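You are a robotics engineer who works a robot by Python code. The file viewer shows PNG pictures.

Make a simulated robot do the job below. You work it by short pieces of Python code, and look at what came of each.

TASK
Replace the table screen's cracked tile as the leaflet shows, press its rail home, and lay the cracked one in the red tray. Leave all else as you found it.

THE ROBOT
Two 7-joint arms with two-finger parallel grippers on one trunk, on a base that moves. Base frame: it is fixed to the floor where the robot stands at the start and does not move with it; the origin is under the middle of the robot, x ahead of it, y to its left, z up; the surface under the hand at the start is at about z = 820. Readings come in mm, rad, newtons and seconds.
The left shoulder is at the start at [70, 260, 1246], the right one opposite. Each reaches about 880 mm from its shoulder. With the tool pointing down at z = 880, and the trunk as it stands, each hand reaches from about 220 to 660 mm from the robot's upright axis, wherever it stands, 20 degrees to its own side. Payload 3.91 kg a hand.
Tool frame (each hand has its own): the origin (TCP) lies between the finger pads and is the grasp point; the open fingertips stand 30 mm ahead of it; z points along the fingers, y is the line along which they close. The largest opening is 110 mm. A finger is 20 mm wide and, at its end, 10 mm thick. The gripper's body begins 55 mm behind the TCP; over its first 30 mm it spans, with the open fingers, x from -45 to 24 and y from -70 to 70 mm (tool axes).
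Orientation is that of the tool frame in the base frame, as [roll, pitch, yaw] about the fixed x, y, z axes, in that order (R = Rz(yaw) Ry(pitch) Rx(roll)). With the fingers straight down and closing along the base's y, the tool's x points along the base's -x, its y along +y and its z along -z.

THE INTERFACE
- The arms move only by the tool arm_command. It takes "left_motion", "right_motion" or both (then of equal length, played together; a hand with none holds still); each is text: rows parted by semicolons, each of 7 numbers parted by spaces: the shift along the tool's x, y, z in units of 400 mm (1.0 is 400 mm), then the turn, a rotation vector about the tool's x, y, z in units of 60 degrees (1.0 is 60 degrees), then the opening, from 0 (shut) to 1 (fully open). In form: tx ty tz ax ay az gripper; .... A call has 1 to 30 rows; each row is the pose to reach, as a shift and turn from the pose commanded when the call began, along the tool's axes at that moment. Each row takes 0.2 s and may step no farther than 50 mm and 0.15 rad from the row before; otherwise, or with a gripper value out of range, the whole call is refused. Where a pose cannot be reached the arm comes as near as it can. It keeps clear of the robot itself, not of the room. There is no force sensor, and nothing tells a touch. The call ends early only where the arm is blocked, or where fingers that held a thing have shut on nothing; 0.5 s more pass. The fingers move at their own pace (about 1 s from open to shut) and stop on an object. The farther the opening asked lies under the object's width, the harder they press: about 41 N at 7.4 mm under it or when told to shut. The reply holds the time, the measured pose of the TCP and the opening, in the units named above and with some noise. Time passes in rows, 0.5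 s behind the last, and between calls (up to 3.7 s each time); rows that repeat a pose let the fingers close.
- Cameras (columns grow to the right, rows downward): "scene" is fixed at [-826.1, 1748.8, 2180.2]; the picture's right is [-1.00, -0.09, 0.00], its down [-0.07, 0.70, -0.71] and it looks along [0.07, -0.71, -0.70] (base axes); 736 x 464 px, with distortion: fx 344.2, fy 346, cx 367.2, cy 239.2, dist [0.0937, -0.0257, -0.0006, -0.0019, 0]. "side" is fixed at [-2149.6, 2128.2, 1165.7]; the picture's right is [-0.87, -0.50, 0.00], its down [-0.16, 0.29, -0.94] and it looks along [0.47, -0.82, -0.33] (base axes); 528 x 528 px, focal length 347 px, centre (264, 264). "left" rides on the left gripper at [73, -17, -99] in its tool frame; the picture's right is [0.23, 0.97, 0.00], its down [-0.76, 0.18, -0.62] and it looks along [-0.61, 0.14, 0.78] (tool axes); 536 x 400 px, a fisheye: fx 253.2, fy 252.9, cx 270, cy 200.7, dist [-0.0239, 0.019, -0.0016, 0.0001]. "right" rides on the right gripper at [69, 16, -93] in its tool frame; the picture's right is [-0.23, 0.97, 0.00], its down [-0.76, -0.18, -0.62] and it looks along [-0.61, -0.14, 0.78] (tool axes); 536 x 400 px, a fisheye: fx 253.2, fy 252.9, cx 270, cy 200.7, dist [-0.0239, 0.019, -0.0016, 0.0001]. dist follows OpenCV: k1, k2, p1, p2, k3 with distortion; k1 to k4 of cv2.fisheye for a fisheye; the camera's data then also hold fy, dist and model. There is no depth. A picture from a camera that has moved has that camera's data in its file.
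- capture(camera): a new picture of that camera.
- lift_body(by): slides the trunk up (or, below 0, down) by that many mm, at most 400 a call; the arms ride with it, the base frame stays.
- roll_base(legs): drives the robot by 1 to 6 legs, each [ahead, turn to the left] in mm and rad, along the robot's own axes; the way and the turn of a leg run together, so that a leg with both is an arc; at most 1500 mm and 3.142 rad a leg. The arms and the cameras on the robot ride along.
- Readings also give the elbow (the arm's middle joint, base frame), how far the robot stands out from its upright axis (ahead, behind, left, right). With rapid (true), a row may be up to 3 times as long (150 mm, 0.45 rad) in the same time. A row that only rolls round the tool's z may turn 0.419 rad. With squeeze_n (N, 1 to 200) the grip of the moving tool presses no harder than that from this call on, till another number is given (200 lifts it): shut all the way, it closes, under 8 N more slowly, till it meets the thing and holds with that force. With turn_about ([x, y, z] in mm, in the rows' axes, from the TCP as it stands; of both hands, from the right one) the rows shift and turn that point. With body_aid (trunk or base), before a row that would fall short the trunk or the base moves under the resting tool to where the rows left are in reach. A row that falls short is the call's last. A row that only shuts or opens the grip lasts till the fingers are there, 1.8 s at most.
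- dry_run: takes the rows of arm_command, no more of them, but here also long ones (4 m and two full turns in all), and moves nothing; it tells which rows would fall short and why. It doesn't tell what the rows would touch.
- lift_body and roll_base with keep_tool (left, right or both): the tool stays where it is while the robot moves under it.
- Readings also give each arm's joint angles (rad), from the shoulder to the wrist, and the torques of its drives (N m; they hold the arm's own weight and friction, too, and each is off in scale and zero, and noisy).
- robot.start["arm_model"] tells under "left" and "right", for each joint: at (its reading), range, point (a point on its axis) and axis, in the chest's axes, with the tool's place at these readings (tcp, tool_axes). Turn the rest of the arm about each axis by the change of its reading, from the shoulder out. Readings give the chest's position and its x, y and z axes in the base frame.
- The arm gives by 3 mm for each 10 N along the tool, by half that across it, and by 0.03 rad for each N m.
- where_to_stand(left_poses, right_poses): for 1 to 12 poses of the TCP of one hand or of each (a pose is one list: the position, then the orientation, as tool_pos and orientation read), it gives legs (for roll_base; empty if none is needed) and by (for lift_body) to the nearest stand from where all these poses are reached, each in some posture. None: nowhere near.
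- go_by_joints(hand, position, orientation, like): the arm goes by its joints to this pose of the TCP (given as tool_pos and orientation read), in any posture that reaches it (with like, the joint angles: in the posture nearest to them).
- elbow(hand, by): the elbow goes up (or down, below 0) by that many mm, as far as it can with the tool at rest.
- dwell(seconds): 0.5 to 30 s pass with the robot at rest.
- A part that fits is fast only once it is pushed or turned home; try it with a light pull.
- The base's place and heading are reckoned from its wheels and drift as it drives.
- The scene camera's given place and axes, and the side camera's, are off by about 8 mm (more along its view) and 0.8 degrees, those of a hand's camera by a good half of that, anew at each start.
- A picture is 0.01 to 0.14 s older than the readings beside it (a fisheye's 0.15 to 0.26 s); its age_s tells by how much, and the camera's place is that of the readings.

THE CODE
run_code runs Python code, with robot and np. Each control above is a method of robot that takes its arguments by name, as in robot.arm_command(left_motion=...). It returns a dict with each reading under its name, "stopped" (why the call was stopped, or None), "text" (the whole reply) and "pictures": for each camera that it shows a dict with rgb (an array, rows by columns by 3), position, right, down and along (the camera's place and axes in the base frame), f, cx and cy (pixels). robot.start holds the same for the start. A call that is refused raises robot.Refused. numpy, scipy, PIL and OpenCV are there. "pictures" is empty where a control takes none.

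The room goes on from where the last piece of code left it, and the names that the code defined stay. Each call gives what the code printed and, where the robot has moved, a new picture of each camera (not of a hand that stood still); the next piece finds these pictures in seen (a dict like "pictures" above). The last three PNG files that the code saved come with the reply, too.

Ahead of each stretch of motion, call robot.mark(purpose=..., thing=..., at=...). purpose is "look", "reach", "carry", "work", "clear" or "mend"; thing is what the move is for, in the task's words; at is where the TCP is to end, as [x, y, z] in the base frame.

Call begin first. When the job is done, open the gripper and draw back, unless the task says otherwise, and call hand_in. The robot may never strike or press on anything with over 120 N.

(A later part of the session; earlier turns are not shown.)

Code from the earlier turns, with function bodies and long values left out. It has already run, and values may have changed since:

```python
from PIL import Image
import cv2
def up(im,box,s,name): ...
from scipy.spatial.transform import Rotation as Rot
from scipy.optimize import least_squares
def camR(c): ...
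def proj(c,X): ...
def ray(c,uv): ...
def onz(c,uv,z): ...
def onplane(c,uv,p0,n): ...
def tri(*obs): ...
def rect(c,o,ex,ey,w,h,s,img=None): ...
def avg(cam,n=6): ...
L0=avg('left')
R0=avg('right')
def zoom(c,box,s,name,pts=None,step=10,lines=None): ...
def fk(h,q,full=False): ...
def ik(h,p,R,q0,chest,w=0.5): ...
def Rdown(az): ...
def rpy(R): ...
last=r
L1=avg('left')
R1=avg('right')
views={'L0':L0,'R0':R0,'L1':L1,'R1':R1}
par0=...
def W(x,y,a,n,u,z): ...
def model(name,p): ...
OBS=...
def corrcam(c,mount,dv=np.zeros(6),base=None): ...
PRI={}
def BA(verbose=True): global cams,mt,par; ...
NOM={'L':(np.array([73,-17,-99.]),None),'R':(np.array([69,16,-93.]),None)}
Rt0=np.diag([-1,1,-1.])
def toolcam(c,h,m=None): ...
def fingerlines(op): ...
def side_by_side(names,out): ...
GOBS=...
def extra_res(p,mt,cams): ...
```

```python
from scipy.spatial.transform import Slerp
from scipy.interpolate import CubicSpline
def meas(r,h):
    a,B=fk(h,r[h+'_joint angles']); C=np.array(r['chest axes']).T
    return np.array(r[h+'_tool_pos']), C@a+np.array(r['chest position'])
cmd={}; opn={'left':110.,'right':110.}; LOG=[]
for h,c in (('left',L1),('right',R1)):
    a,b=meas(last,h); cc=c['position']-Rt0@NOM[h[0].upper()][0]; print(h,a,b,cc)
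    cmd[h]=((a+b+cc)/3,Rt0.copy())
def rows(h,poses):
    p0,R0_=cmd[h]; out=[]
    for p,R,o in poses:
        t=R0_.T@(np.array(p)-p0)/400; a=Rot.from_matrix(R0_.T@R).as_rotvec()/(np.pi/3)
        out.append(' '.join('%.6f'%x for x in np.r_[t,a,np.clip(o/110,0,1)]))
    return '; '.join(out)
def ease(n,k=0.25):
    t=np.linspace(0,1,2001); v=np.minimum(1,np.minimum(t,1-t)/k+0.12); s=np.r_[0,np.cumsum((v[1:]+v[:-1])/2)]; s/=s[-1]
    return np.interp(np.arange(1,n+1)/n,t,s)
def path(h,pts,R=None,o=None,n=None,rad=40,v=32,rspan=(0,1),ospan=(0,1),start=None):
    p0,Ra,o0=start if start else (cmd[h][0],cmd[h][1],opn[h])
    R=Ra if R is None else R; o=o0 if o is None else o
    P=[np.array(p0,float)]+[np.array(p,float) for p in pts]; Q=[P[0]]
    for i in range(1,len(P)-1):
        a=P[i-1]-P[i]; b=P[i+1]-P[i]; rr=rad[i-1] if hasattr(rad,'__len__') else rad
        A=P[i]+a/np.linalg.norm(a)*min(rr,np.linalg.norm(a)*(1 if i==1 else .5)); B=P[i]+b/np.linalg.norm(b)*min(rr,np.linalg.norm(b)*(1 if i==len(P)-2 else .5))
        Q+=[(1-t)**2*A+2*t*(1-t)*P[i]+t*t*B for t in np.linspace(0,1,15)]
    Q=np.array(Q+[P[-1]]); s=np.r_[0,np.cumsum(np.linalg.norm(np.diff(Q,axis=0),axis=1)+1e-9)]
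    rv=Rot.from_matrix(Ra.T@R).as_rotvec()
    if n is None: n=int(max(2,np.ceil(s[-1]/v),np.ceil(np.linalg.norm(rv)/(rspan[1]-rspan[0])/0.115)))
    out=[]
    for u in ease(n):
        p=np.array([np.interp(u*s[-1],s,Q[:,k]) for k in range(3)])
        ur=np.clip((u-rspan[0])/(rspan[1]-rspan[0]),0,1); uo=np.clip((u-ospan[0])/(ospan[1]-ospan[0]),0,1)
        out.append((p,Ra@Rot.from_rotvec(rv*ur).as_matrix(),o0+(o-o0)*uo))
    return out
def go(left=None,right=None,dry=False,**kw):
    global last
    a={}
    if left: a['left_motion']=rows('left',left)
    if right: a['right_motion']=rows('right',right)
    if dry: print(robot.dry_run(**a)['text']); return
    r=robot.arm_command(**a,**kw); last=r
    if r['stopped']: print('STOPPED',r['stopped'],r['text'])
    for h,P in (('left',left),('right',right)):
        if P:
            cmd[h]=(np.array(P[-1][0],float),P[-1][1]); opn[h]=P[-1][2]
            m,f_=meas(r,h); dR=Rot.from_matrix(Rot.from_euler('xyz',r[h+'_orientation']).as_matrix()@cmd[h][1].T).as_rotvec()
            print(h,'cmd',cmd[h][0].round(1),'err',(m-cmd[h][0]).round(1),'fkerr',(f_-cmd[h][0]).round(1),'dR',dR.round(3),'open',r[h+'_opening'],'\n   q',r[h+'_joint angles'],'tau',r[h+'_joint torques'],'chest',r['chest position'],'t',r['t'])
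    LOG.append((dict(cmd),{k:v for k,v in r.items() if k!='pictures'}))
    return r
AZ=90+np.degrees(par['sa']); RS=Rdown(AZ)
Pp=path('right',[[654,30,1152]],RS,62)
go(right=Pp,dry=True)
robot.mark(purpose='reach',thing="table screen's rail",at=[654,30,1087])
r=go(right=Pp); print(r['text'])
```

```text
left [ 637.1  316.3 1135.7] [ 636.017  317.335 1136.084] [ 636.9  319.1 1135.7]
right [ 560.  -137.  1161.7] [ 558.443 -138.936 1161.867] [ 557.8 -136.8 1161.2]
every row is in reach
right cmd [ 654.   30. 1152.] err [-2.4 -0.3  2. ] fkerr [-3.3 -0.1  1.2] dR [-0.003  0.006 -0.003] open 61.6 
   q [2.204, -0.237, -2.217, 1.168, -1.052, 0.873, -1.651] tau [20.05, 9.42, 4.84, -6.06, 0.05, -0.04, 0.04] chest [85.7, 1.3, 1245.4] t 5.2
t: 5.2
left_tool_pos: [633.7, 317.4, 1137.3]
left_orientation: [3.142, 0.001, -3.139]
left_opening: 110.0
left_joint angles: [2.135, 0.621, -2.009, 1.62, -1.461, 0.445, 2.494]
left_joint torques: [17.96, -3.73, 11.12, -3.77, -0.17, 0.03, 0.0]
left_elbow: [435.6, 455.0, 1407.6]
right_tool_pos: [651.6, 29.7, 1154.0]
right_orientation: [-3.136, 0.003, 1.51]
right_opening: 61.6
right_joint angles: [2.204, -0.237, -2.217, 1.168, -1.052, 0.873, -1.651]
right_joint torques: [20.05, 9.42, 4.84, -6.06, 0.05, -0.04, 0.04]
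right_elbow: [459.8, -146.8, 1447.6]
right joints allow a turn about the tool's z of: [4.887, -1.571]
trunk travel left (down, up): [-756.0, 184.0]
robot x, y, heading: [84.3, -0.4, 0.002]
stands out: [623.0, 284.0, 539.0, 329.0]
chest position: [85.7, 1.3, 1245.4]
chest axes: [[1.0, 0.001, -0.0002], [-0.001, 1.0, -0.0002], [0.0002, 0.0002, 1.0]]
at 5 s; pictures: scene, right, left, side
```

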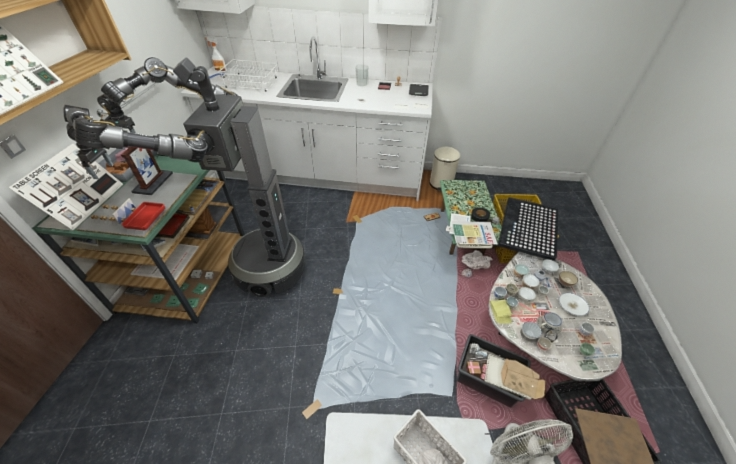

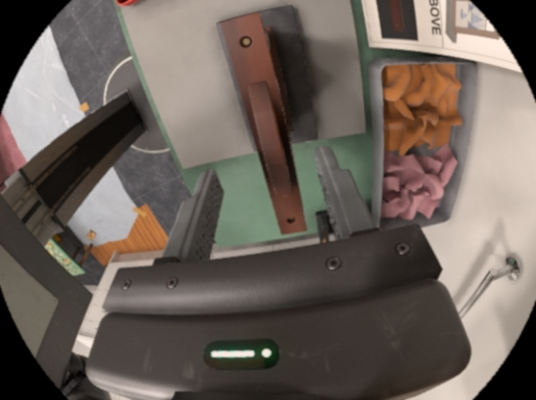

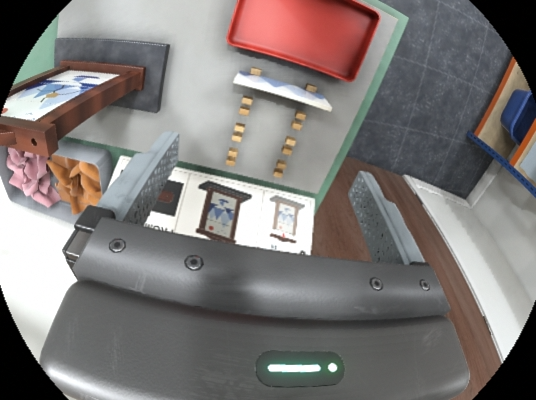

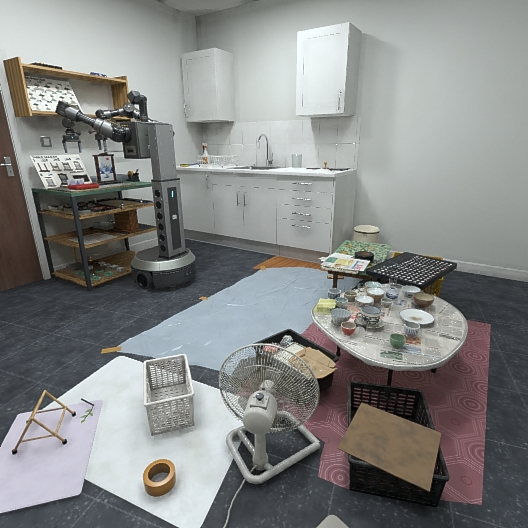

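```python
R2=avg('right'); L2=avg('left'); views['R2']=R2; views['L2']=L2
def toolpose(c,h):
    R=camR(c).T@NOM[h][1]; U,_,Vt=np.linalg.svd(R); R=U@Vt
    return c['position']-R@NOM[h][0],R
for c,h,hh in((R2,'R','right'),(L2,'L','left')):
    p,R=toolpose(c,h); print(p,Rot.from_matrix(R@cmd[hh][1].T).as_rotvec())
names=['ho_L','ho_R']+[a+'_'+b for a in('rt','pl','c0','c1') for b in('NL','NR','FL','FR')]
c=corrcam(R2,mt['R'])
print({k:tuple(q.round(1)) for k,q in zip(names,proj(c,[model(k,par) for k in names]))})
zoom(c,(205,0,335,130),8,'a.png',pts=[model(k,par) for k in names])
zoom(c,(190,120,350,250),7,'b.png',pts=[model(k,par) for k in names])
```

```text
[ 651.555   30.742 1153.42 ] [-0.005  0.004 -0.003]
[ 633.561  318.316 1137.256] [ 0.001 -0.002  0.002]
{'ho_L': (np.float64(242.1), np.float64(39.1)), 'ho_R': (np.float64(289.7), np.float64(219.6)), 'rt_NL': (np.float64(216.7), np.float64(20.5)), 'rt_NR': (np.float64(280.4), np.float64(234.3)), 'rt_FL': (np.float64(254.4), np.float64(10.1)), 'rt_FR': (np.float64(305.3), np.float64(230.1)), 'pl_NL': (np.float64(214.7), np.float64(21.9)), 'pl_NR': (np.float64(253.4), np.float64(150.4)), 'pl_FL': (np.float64(289.7), np.float64(3.7)), 'pl_FR': (np.float64(316.5), np.float64(137.9)), 'c0_NL': (np.float64(244.9), np.float64(82.6)), 'c0_NR': (np.float64(276.5), np.float64(195.8)), 'c0_FL': (np.float64(262.3), np.float64(78.4)), 'c0_FR': (np.float64(290.4), np.float64(193.3)), 'c1_NL': (np.float64(260.7), np.float64(149.1)), 'c1_NR': (np.float64(263.3), np.float64(158.4)), 'c1_FL': (np.float64(277.7), np.float64(145.6)), 'c1_FR': (np.float64(280.0), np.float64(155.0))}
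at 5 s; pictures: a.png, b.png
```

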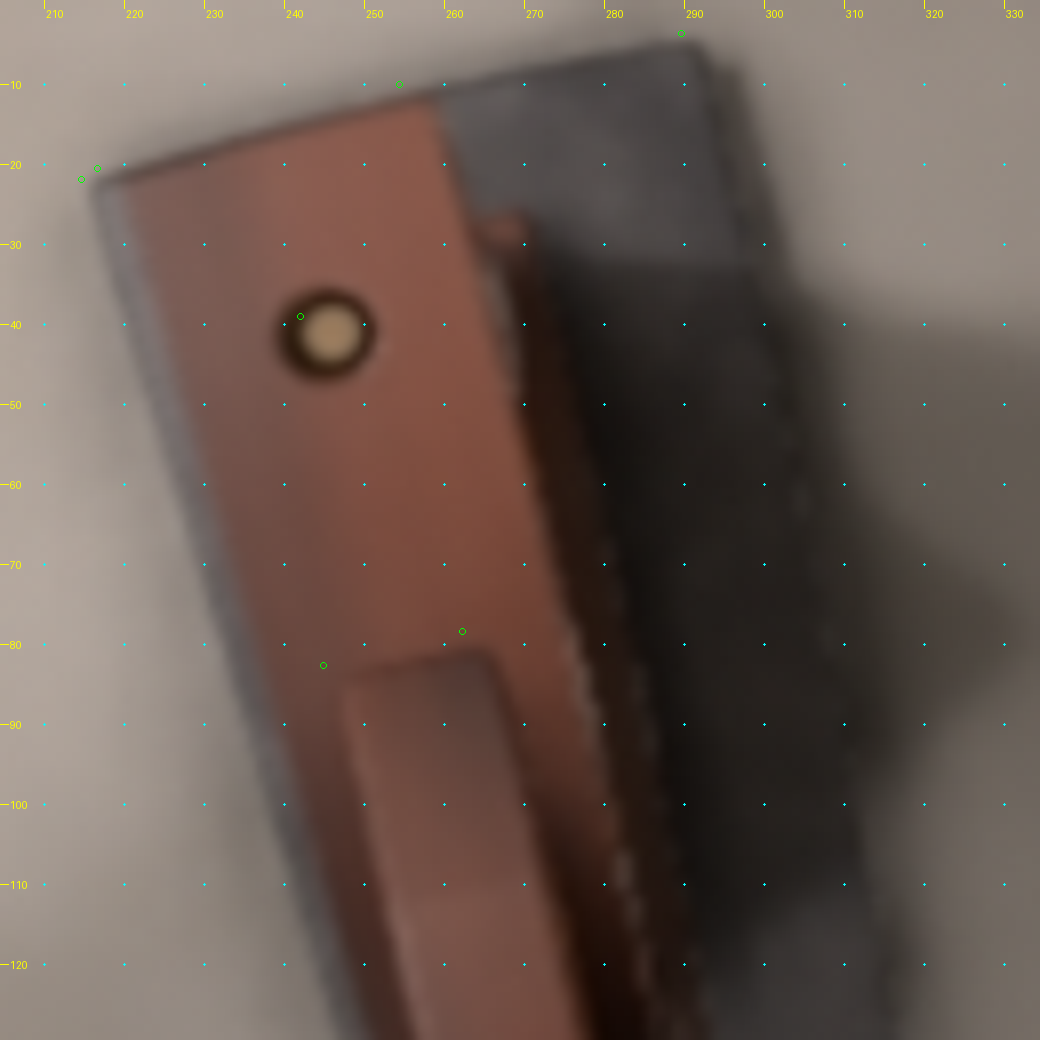

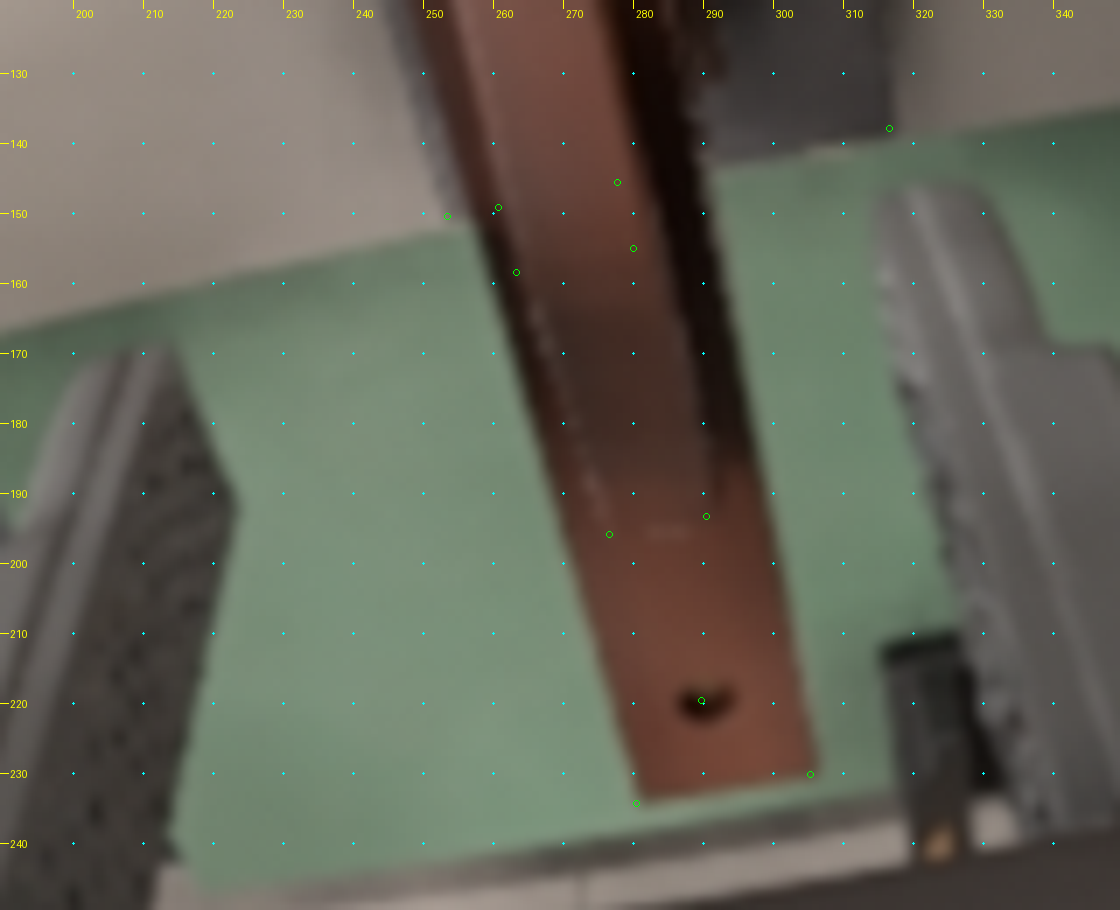

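```python
OBS['R2']={'ho_L':(245.2,41.3),'ho_R':(290.2,219.9),'rt_NL':(219.8,22.2),'rt_FL':(258.6,11.7),'rt_NR':(281,234.8),'rt_FR':(306.6,230.6),'pl_NL':(215.6,23.2),'pl_FL':(291,4.8),'pl_FR':(317.5,138.8),'pl_NR':(253.3,151.5),'c0_NL':(247,84),'c0_FL':(265.3,80.2),'si_FL':(269.7,26)}
def track(a,b,obs,win=15):
    p=np.array(list(obs.values()),np.float32).reshape(-1,1,2)
    g=lambda c:cv2.GaussianBlur(cv2.cvtColor(c['rgb'],cv2.COLOR_RGB2GRAY),(0,0),0.8)
    q,st,er=cv2.calcOpticalFlowPyrLK(g(a),g(b),p,None,winSize=(win,win),maxLevel=1)
    return {k:tuple(map(float,x)) for k,x,s in zip(obs,q.reshape(-1,2),st.ravel()) if s}
t=track(L1,L2,{k:v for k,v in OBS['L1'].items() if k[:2] in('pg','pl','si','ho','rt','nt')})
print({k:tuple(np.round(np.array(t[k])-OBS['L1'][k],1).tolist()) for k in t})
OBS['L2']=t
SIG={'L1':2.0,'R1':2.0}
def BA(verbose=True):
    global par,mt,cams,XB
    keys=list(par0); vn=list(OBS); n=len(keys)
    def unpack(x):
        p=dict(zip(keys,x[:n])); mt={'L':x[n:n+6],'R':x[n+6:n+12]}; b=x[n+12:n+15]
        dv={v:x[n+15+6*i:n+21+6*i] for i,v in enumerate(vn)}
        cams={v:corrcam(views[v],mt[v[0]],dv[v],b if v[1:]=='0' else None) for v in vn}
        return p,mt,b,dv,cams
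    def f(x):
        p,mt,b,dv,cams=unpack(x); r=[]
        for v in vn:
            r+=list(((proj(cams[v],[model(k,p) for k in OBS[v]])-np.array(list(OBS[v].values())))/0.5).ravel())
        for v in vn: r+=list(dv[v]/np.r_[[SIG.get(v,0.8)]*3,[0.002]*3])
        for h in 'LR': r+=list(mt[h]/np.r_[3,3,12,[0.008]*3])
        r+=list(b/np.array([2,2,0.004]))
        r+=[(p[k]-par0[k])/100 for k in keys]
        r+=[(p[k]-m)/s for k,(m,s) in PRI.items()]
        r+=list(extra_res(p,mt,cams))
        return np.array(r)
    x0=np.r_[[par.get(k,par0[k]) for k in keys],mt['L'],mt['R'],np.zeros(3+6*len(vn))]
    s=least_squares(f,x0,loss='soft_l1',f_scale=2,x_scale='jac',max_nfev=25)
    par,mt,b,dv,cams=unpack(s.x); sd=np.sqrt(np.diag(np.linalg.pinv(s.jac.T@s.jac)))
    if verbose:
        print('  '.join('%s=%.*f±%.*f'%(k,4 if k[-1]=='a' else 1,par[k],4 if k[-1]=='a' else 1,sd[i]) for i,k in enumerate(keys) if k[0] not in 'xfg'))
        print('mounts',mt,'sd',sd[n:n+12],'base',b)
        for v in vn:
            e=proj(cams[v],[model(k,par) for k in OBS[v]])-np.array(list(OBS[v].values()))
            print(v,'rms %.2f'%np.sqrt((e**2).mean()),dv[v],[(k,x.round(1).tolist()) for k,x in zip(OBS[v],e) if np.linalg.norm(x)>1.3])
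BA()
t=toolcam(R2,'R'); print(proj(t,[[9.4,-31,29.6],[-9.4,-31,29.6],[9.4,31,29.6]]))
```

```text
{'pl_NL': (0.4, 1.9), 'pl_NR': (1.9, 2.9), 'pl_FL': (0.5, 1.7), 'si_NL': (0.5, 1.8), 'si_NR': (1.9, 2.1), 'si_FL': (0.9, 2.4), 'ho_L': (18.6, 32.4), 'rt_NL': (2.9, 3.7), 'rt_FL': (-6.9, 0.8), 'nt_FR': (-0.7, 2.5), 'nt_FL': (-2.3, 1.6), 'nt_NL': (-2.5, 1.5), 'pg_1RN': (-1.2, 2.4), 'pg_1LN': (-1.6, 2.1), 'pg_2RN': (-0.9, 1.7), 'pg_2RF': (-0.7, 1.6), 'pg_3RN': (-0.6, 1.3), 'pg_3RF': (-0.8, 1.2), 'pg_4RN': (-0.2, 0.7), 'pg_4RF': (-0.1, 0.5), 'pg_2LN': (-1.2, 1.4), 'pg_2LF': (-1.3, 1.2), 'pg_3LN': (-1.0, 1.1), 'pg_3LF': (-1.2, 0.9), 'pg_4LN': (-1.1, 0.6), 'pg_4LF': (-1.2, 0.6)}
sx=655.3±0.7  sy=28.9±0.8  sa=-0.0596±0.0022  pn=58.2±0.3  pu=118.1±0.4  pz=847.5±1.8  sn=18.7±0.3  su=89.7±0.4  sz=860.2±1.8  rn=12.4±0.1  ru=96.5±0.4  rz1=1085.0±1.1  rz0=1070.0±1.2  hu=79.2±0.4  tn=3.9±0.2  cn=6.2±0.2  cu0=49.3±0.4  cu1=3.8±0.7  cz=1099.1±1.3  kx=637.7±0.8  ky=339.2±1.0  ka=-0.0592±0.0025  kp=49.8±0.3  kg=9.5±0.1  ku=44.8±0.2  kz=846.0±2.1  tx=637.9±0.8  ty=339.1±1.0  ta=-0.0533±0.0040  tu=69.5±0.4  tz=900.9±1.9
mounts {'L': array([-1.26 ,  0.192,  0.607,  0.002,  0.01 , -0.001]), 'R': array([  1.397,  -1.534, -15.464,   0.004,   0.007,   0.001])} sd [0.299 0.53  0.714 0.002 0.002 0.001 0.283 0.535 0.724 0.002 0.002 0.001] base [ 0.858  0.198 -0.002]
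L0 rms 0.25 [ 0.235  0.476 -0.235  0.    -0.     0.001] []
R0 rms 0.34 [-0.099 -0.44   0.016  0.001 -0.001 -0.001] []
L1 rms 0.21 [ 2.063 -2.649 -1.621 -0.     0.     0.001] []
R1 rms 0.37 [ 1.422  1.101 -0.575 -0.002  0.001 -0.002] [('rt_NR', [1.9, -0.2])]
R2 rms 0.34 [-0.223  0.301 -0.039  0.001 -0.     0.002] []
L2 rms 4.79 [-0.435 -0.145  0.61  -0.003  0.    -0.001] [('ho_L', [-14.5, -29.4]), ('rt_FL', [10.6, 1.9])]
[[214.256 168.094]
 [223.858 191.698]
 [313.486 147.58 ]]
at 5 s; pictures: none, as the robot has not moved
```

```python
for k in ('ho_L','rt_FL'): OBS['L2'].pop(k)
cmd['right']=(np.array([651.3,30.2,1153.4]),cmd['right'][1])
cmd['left']=(np.array([633.6,317.7,1137.4]),cmd['left'][1])
G=np.array([655.3,28.9,1086.])
robot.mark(purpose='reach',thing="table screen's rail",at=G.tolist())
Pp=path('right',[G],o=38,n=6)
Pp+=[(G,Pp[-1][1],0)]
r=go(right=Pp)
```

```text
right cmd [ 655.3   28.9 1086. ] err [ 0.9 -0.4 -0.1] fkerr [-0.8 -0.8 -0.6] dR [-0.005  0.005 -0.004] open 25.4 
   q [2.084, -0.222, -2.213, 1.216, -1.007, 0.724, -1.599] tau [19.43, 7.08, 5.43, -5.28, -0.06, 0.67, -0.03] chest [86.3, 0.0, 1244.9] t 7.3
at 7 s; pictures: scene, right, side
```

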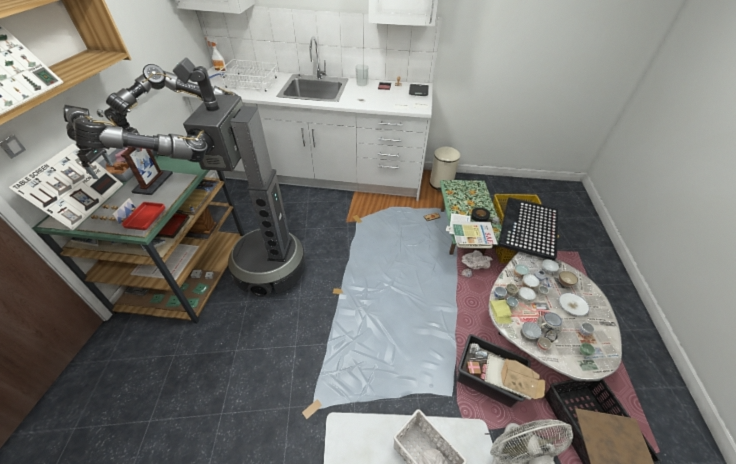

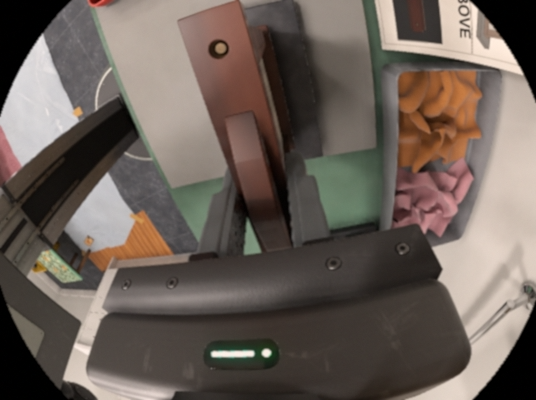

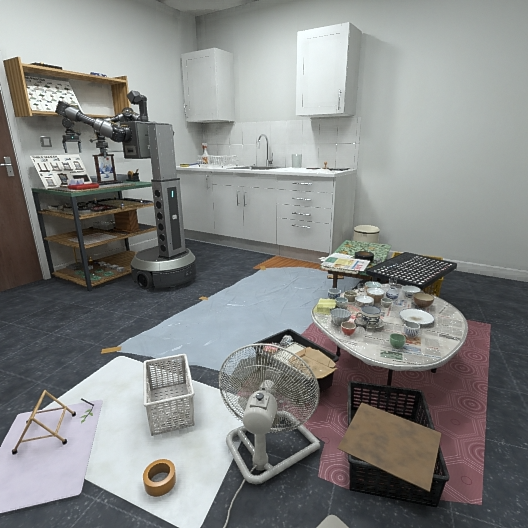

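```python
R3=avg('right'); L3=avg('left'); D3=avg('side'); S3=avg('scene'); railcmd=(cmd['right'][0].copy(),cmd['right'][1].copy())
robot.mark(purpose='work',thing="table screen's rail",at=(G+[0,0,12]).tolist())
r=go(right=path('right',[G+[0,0,12]],n=5))
R4=avg('right'); L4=avg('left')
zoom(L3,(0,25,180,165),4,'t1.jpg');zoom(L4,(0,25,180,165),4,'t2.jpg'); side_by_side(['t1.jpg','t2.jpg'],'a.png')
zoom(R3,(165,0,335,200),4,'t1.jpg');zoom(R4,(165,0,335,200),4,'t2.jpg'); side_by_side(['t1.jpg','t2.jpg'],'b.png')
```

```text
right cmd [ 655.3   28.9 1098. ] err [-0.1 -0.7 -0.3] fkerr [-0.2 -1.5 -0.6] dR [-0.005  0.005 -0.004] open 25.3 
   q [2.105, -0.223, -2.213, 1.21, -1.016, 0.749, -1.606] tau [20.31, 7.58, 5.04, -6.17, 0.04, 0.1, 0.0] chest [86.9, 0.1, 1245.0] t 8.9
at 9 s; pictures: scene, right, side, a.png, b.png
```

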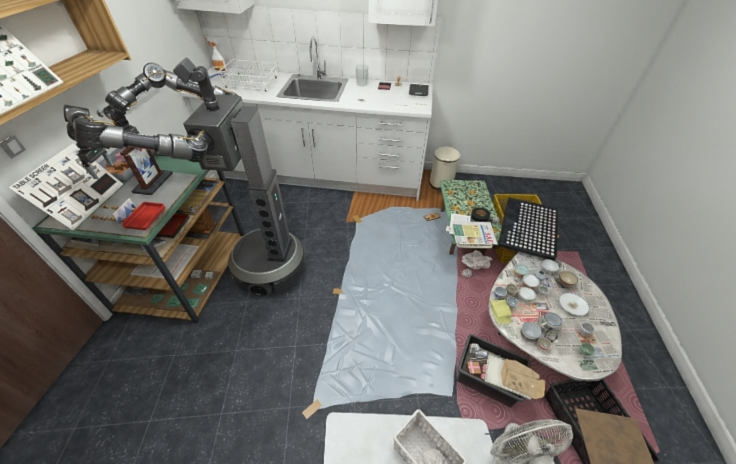

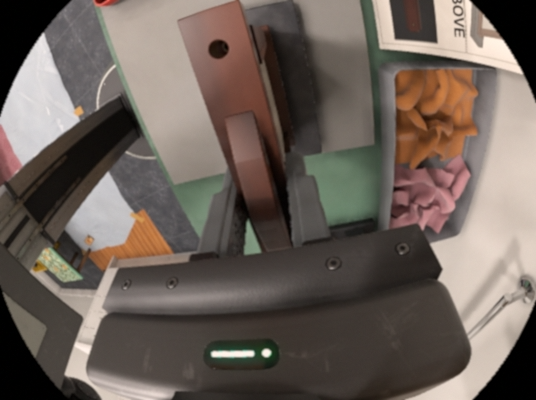

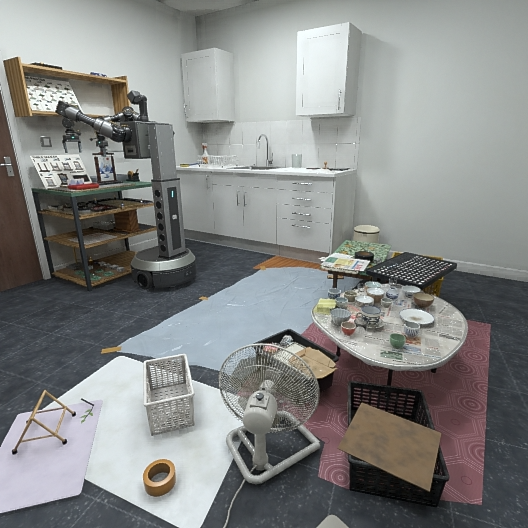

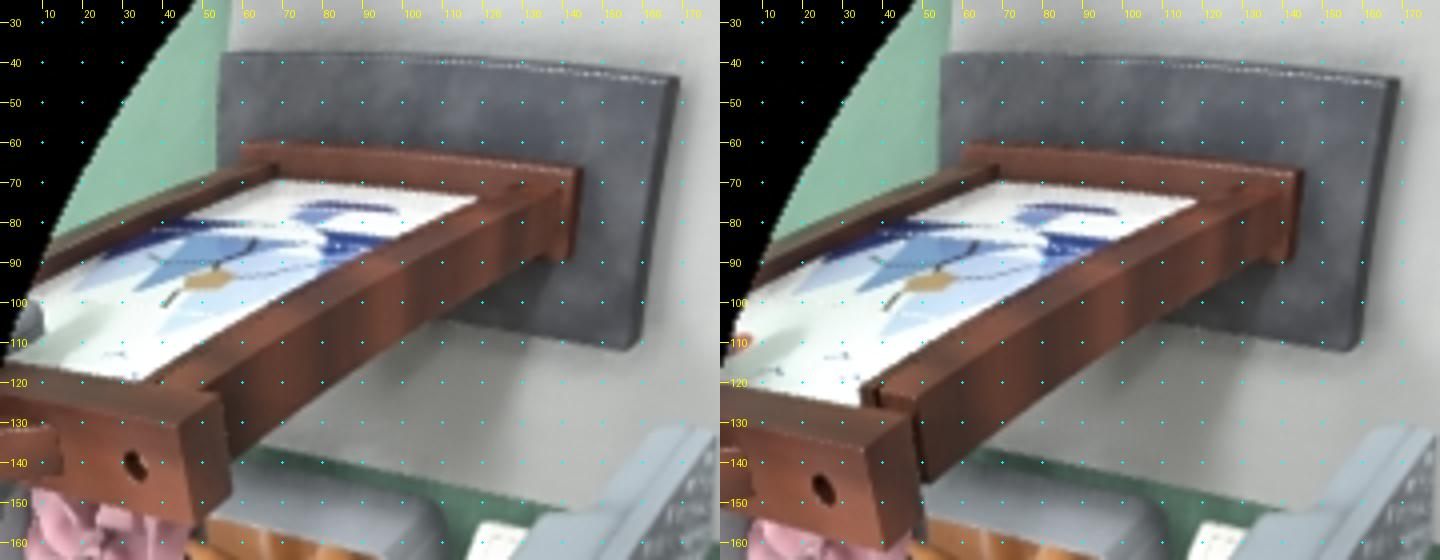

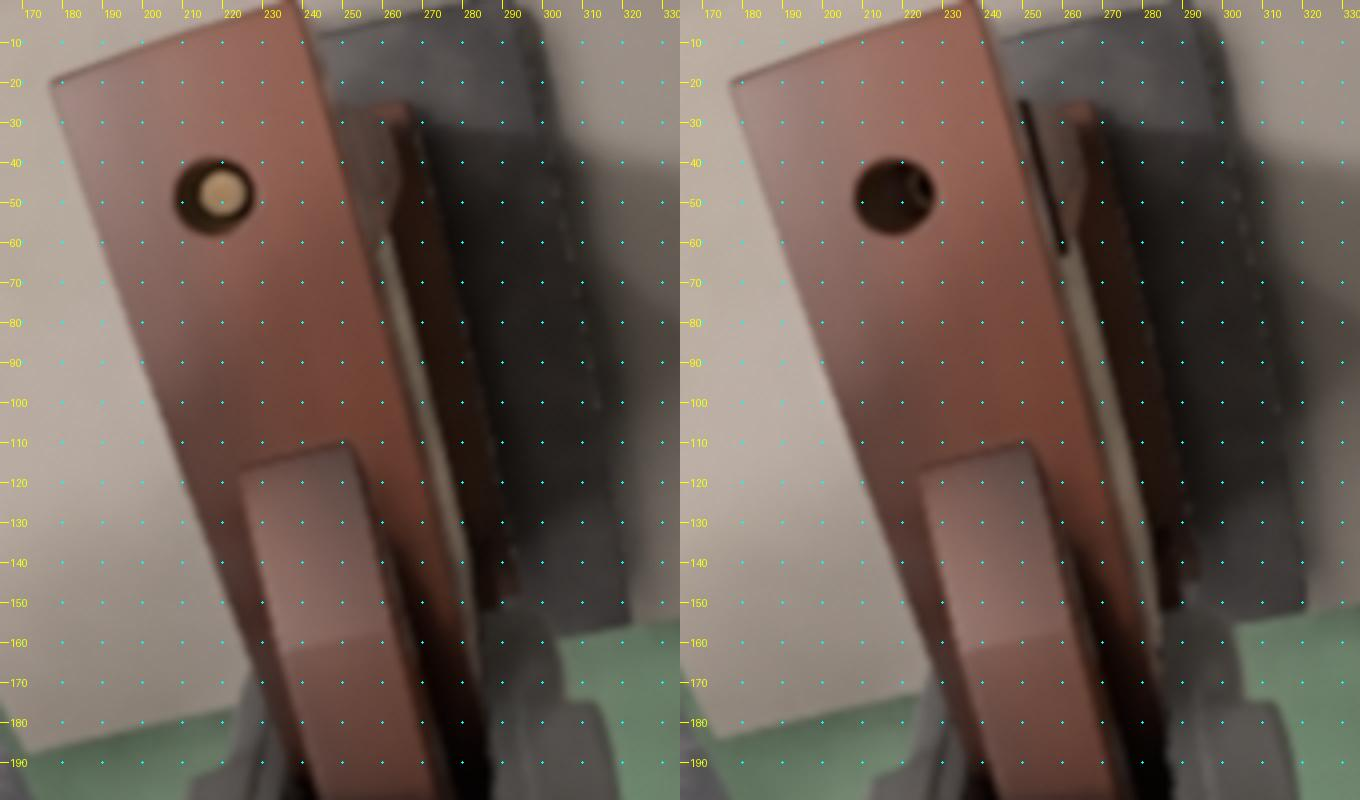

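```python
def simcam(c,h,p,R):
    t=dict(c); t['position']=np.array(p)+R@NOM[h][0]; t['right'],t['down'],t['along']=NOM[h][1]@R.T
    return corrcam(t,mt[h])
def SW(n,u,z): return W(par['sx'],par['sy'],par['sa'],n,u,z)
def KW(n,u,z): return W(par['kx'],par['ky'],par['ka'],n,u,z)
def boxlines(F,n0,n1,u0,u1,z0,z1):
    V={(i,j,k):F((n0,n1)[i],(u0,u1)[j],(z0,z1)[k]) for i in(0,1) for j in(0,1) for k in(0,1)}
    return [(V[a],V[b]) for a in V for b in V if a<b and sum(abs(np.array(a)-b))==1]
Ls=boxlines(SW,-12,12,-88,88,860,1070)+boxlines(SW,-4,4,-70,70,1070,1140)+boxlines(KW,-175,-40,-105,105,830,855)+boxlines(KW,46,54,-70,70,830,900)
ch=np.array([86,0,1245.3])
for i,(p,az) in enumerate([((540,-170,1190),170),((520,-140,1200),145)]):
    zoom(simcam(R4,'R',p,Rdown(az)),(0,0,536,400),1.5,'t%d.jpg'%i,lines=Ls,step=100)
    q,e=ik('right',np.array(p,float),Rdown(az),np.array(last['right_joint angles']),ch); print(q,e)
side_by_side(['t0.jpg','t1.jpg'],'a.png')
```

```text
[ 2.542  0.311 -2.289  2.017 -0.866  0.683 -2.924] 0.001702162569350768
[ 2.525  0.295 -2.156  2.042 -0.924  0.695 -2.395] 0.0013167989700099882
at 9 s; pictures: a.png
```

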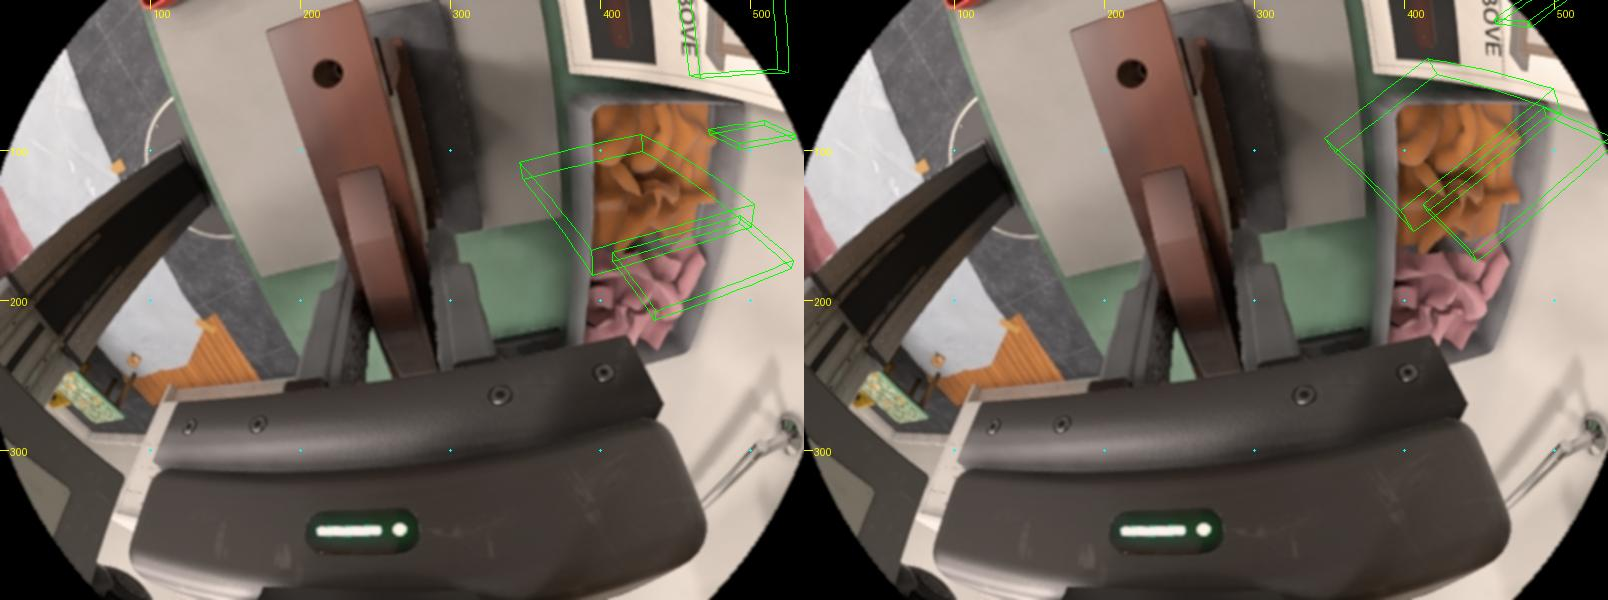

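```python
WAIT=np.array([515,-145,1170.]); RW=Rdown(165)
AZ=90+np.degrees(par['sa']); RS=Rdown(AZ)
cmd['left']=(cmd['left'][0],Rot.from_rotvec([0,0,0.001]).as_matrix()@Rt0)
Pr=path('right',[G+[0,0,66],WAIT],RW,n=19,rad=22,rspan=(0.2,1))
Pl=path('left',[SW(0,0,1128)],RS,36,n=19)
for a,b in zip(Pr,Pl): print(a[0].round(0),b[0].round(0))
go(Pl,Pr,dry=True)
```

```text
[ 655.   29. 1102.] [ 634.  313. 1137.]
[ 655.   29. 1110.] [ 635.  305. 1137.]
[ 655.   29. 1121.] [ 635.  293. 1137.]
[ 655.   28. 1136.] [ 637.  277. 1136.]
[ 649.   21. 1150.] [ 638.  258. 1135.]
[ 638.    8. 1154.] [ 639.  239. 1135.]
[ 627.   -6. 1156.] [ 641.  220. 1134.]
[ 616.  -19. 1157.] [ 642.  202. 1134.]
[ 605.  -33. 1158.] [ 644.  183. 1133.]
[ 594.  -47. 1160.] [ 645.  164. 1132.]
[ 583.  -61. 1161.] [ 647.  145. 1132.]
[ 572.  -74. 1163.] [ 648.  126. 1131.]
[ 561.  -88. 1164.] [ 649.  107. 1131.]
[ 550. -102. 1166.] [ 651.   89. 1130.]
[ 539. -115. 1167.] [ 652.   70. 1129.]
[ 529. -127. 1168.] [ 653.   54. 1129.]
[ 522. -136. 1169.] [ 654.   41. 1128.]
[ 517. -142. 1170.] [ 655.   33. 1128.]
[ 515. -145. 1170.] [ 655.   29. 1128.]
every row is in reach
at 9 s; pictures: scene, side
```

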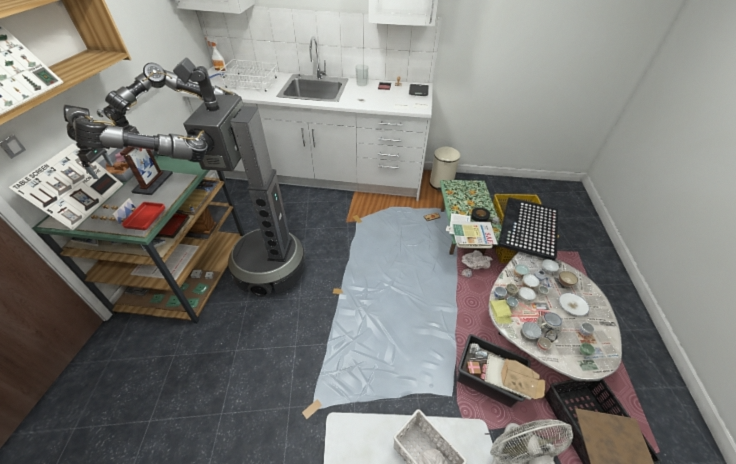

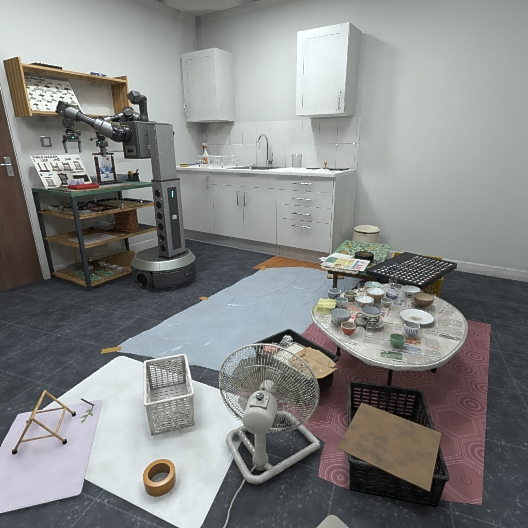

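```python
Pr=path('right',[G+[0,0,66],WAIT],RW,n=16,rad=22,rspan=(0.2,1)); Pr+=[Pr[-1]]*3
robot.mark(purpose='reach',thing="top tile (rail held aside by the other hand)",at=SW(0,0,1078).round(1).tolist())
r=go(Pl,Pr)
R5=avg('right'); L5=avg('left'); views['R5']=R5; views['L5']=L5
for c,h,hh in((R5,'R','right'),(L5,'L','left')):
    p,R=toolpose(c,h); print(p,Rot.from_matrix(R@cmd[hh][1].T).as_rotvec())
Ls=boxlines(SW,-4,4,-69.5,69.5,1000,1070)
zoom(corrcam(L5,mt['L']),(215,0,365,130),7,'a.png')
zoom(corrcam(L5,mt['L']),(195,120,345,260),7,'b.png')
zoom(corrcam(R5,mt['R']),(310,70,520,220),6,'c.png')
```

```text
left cmd [ 655.3   28.9 1128. ] err [ 0.3 -0.3 -1.5] fkerr [ 1.3  0.4 -1.4] dR [-0.003  0.003 -0.   ] open 35.9 
   q [2.166, -0.077, -2.187, 1.339, -1.051, 0.724, 1.361] tau [19.44, 4.54, 8.89, -5.8, -0.22, -0.07, 0.05] chest [86.9, -0.0, 1244.8] t 13.2
right cmd [ 515. -145. 1170.] err [ 0.5 -1.  -0.7] fkerr [ 0.7 -1.8 -0.9] dR [ 0.001 -0.001 -0.002] open 25.3 
   q [2.515, 0.288, -2.232, 2.112, -0.829, 0.611, -2.698] tau [14.8, 2.65, 5.62, -5.51, 0.05, 0.05, 0.01] chest [86.9, -0.0, 1244.8] t 13.2
[ 516.553 -146.582 1169.418] [ 0.001 -0.002  0.001]
[ 655.816   30.501 1127.536] [-0.003  0.001  0.001]
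at 13 s; pictures: scene, right, left, side, a.png, b.png, c.png
```

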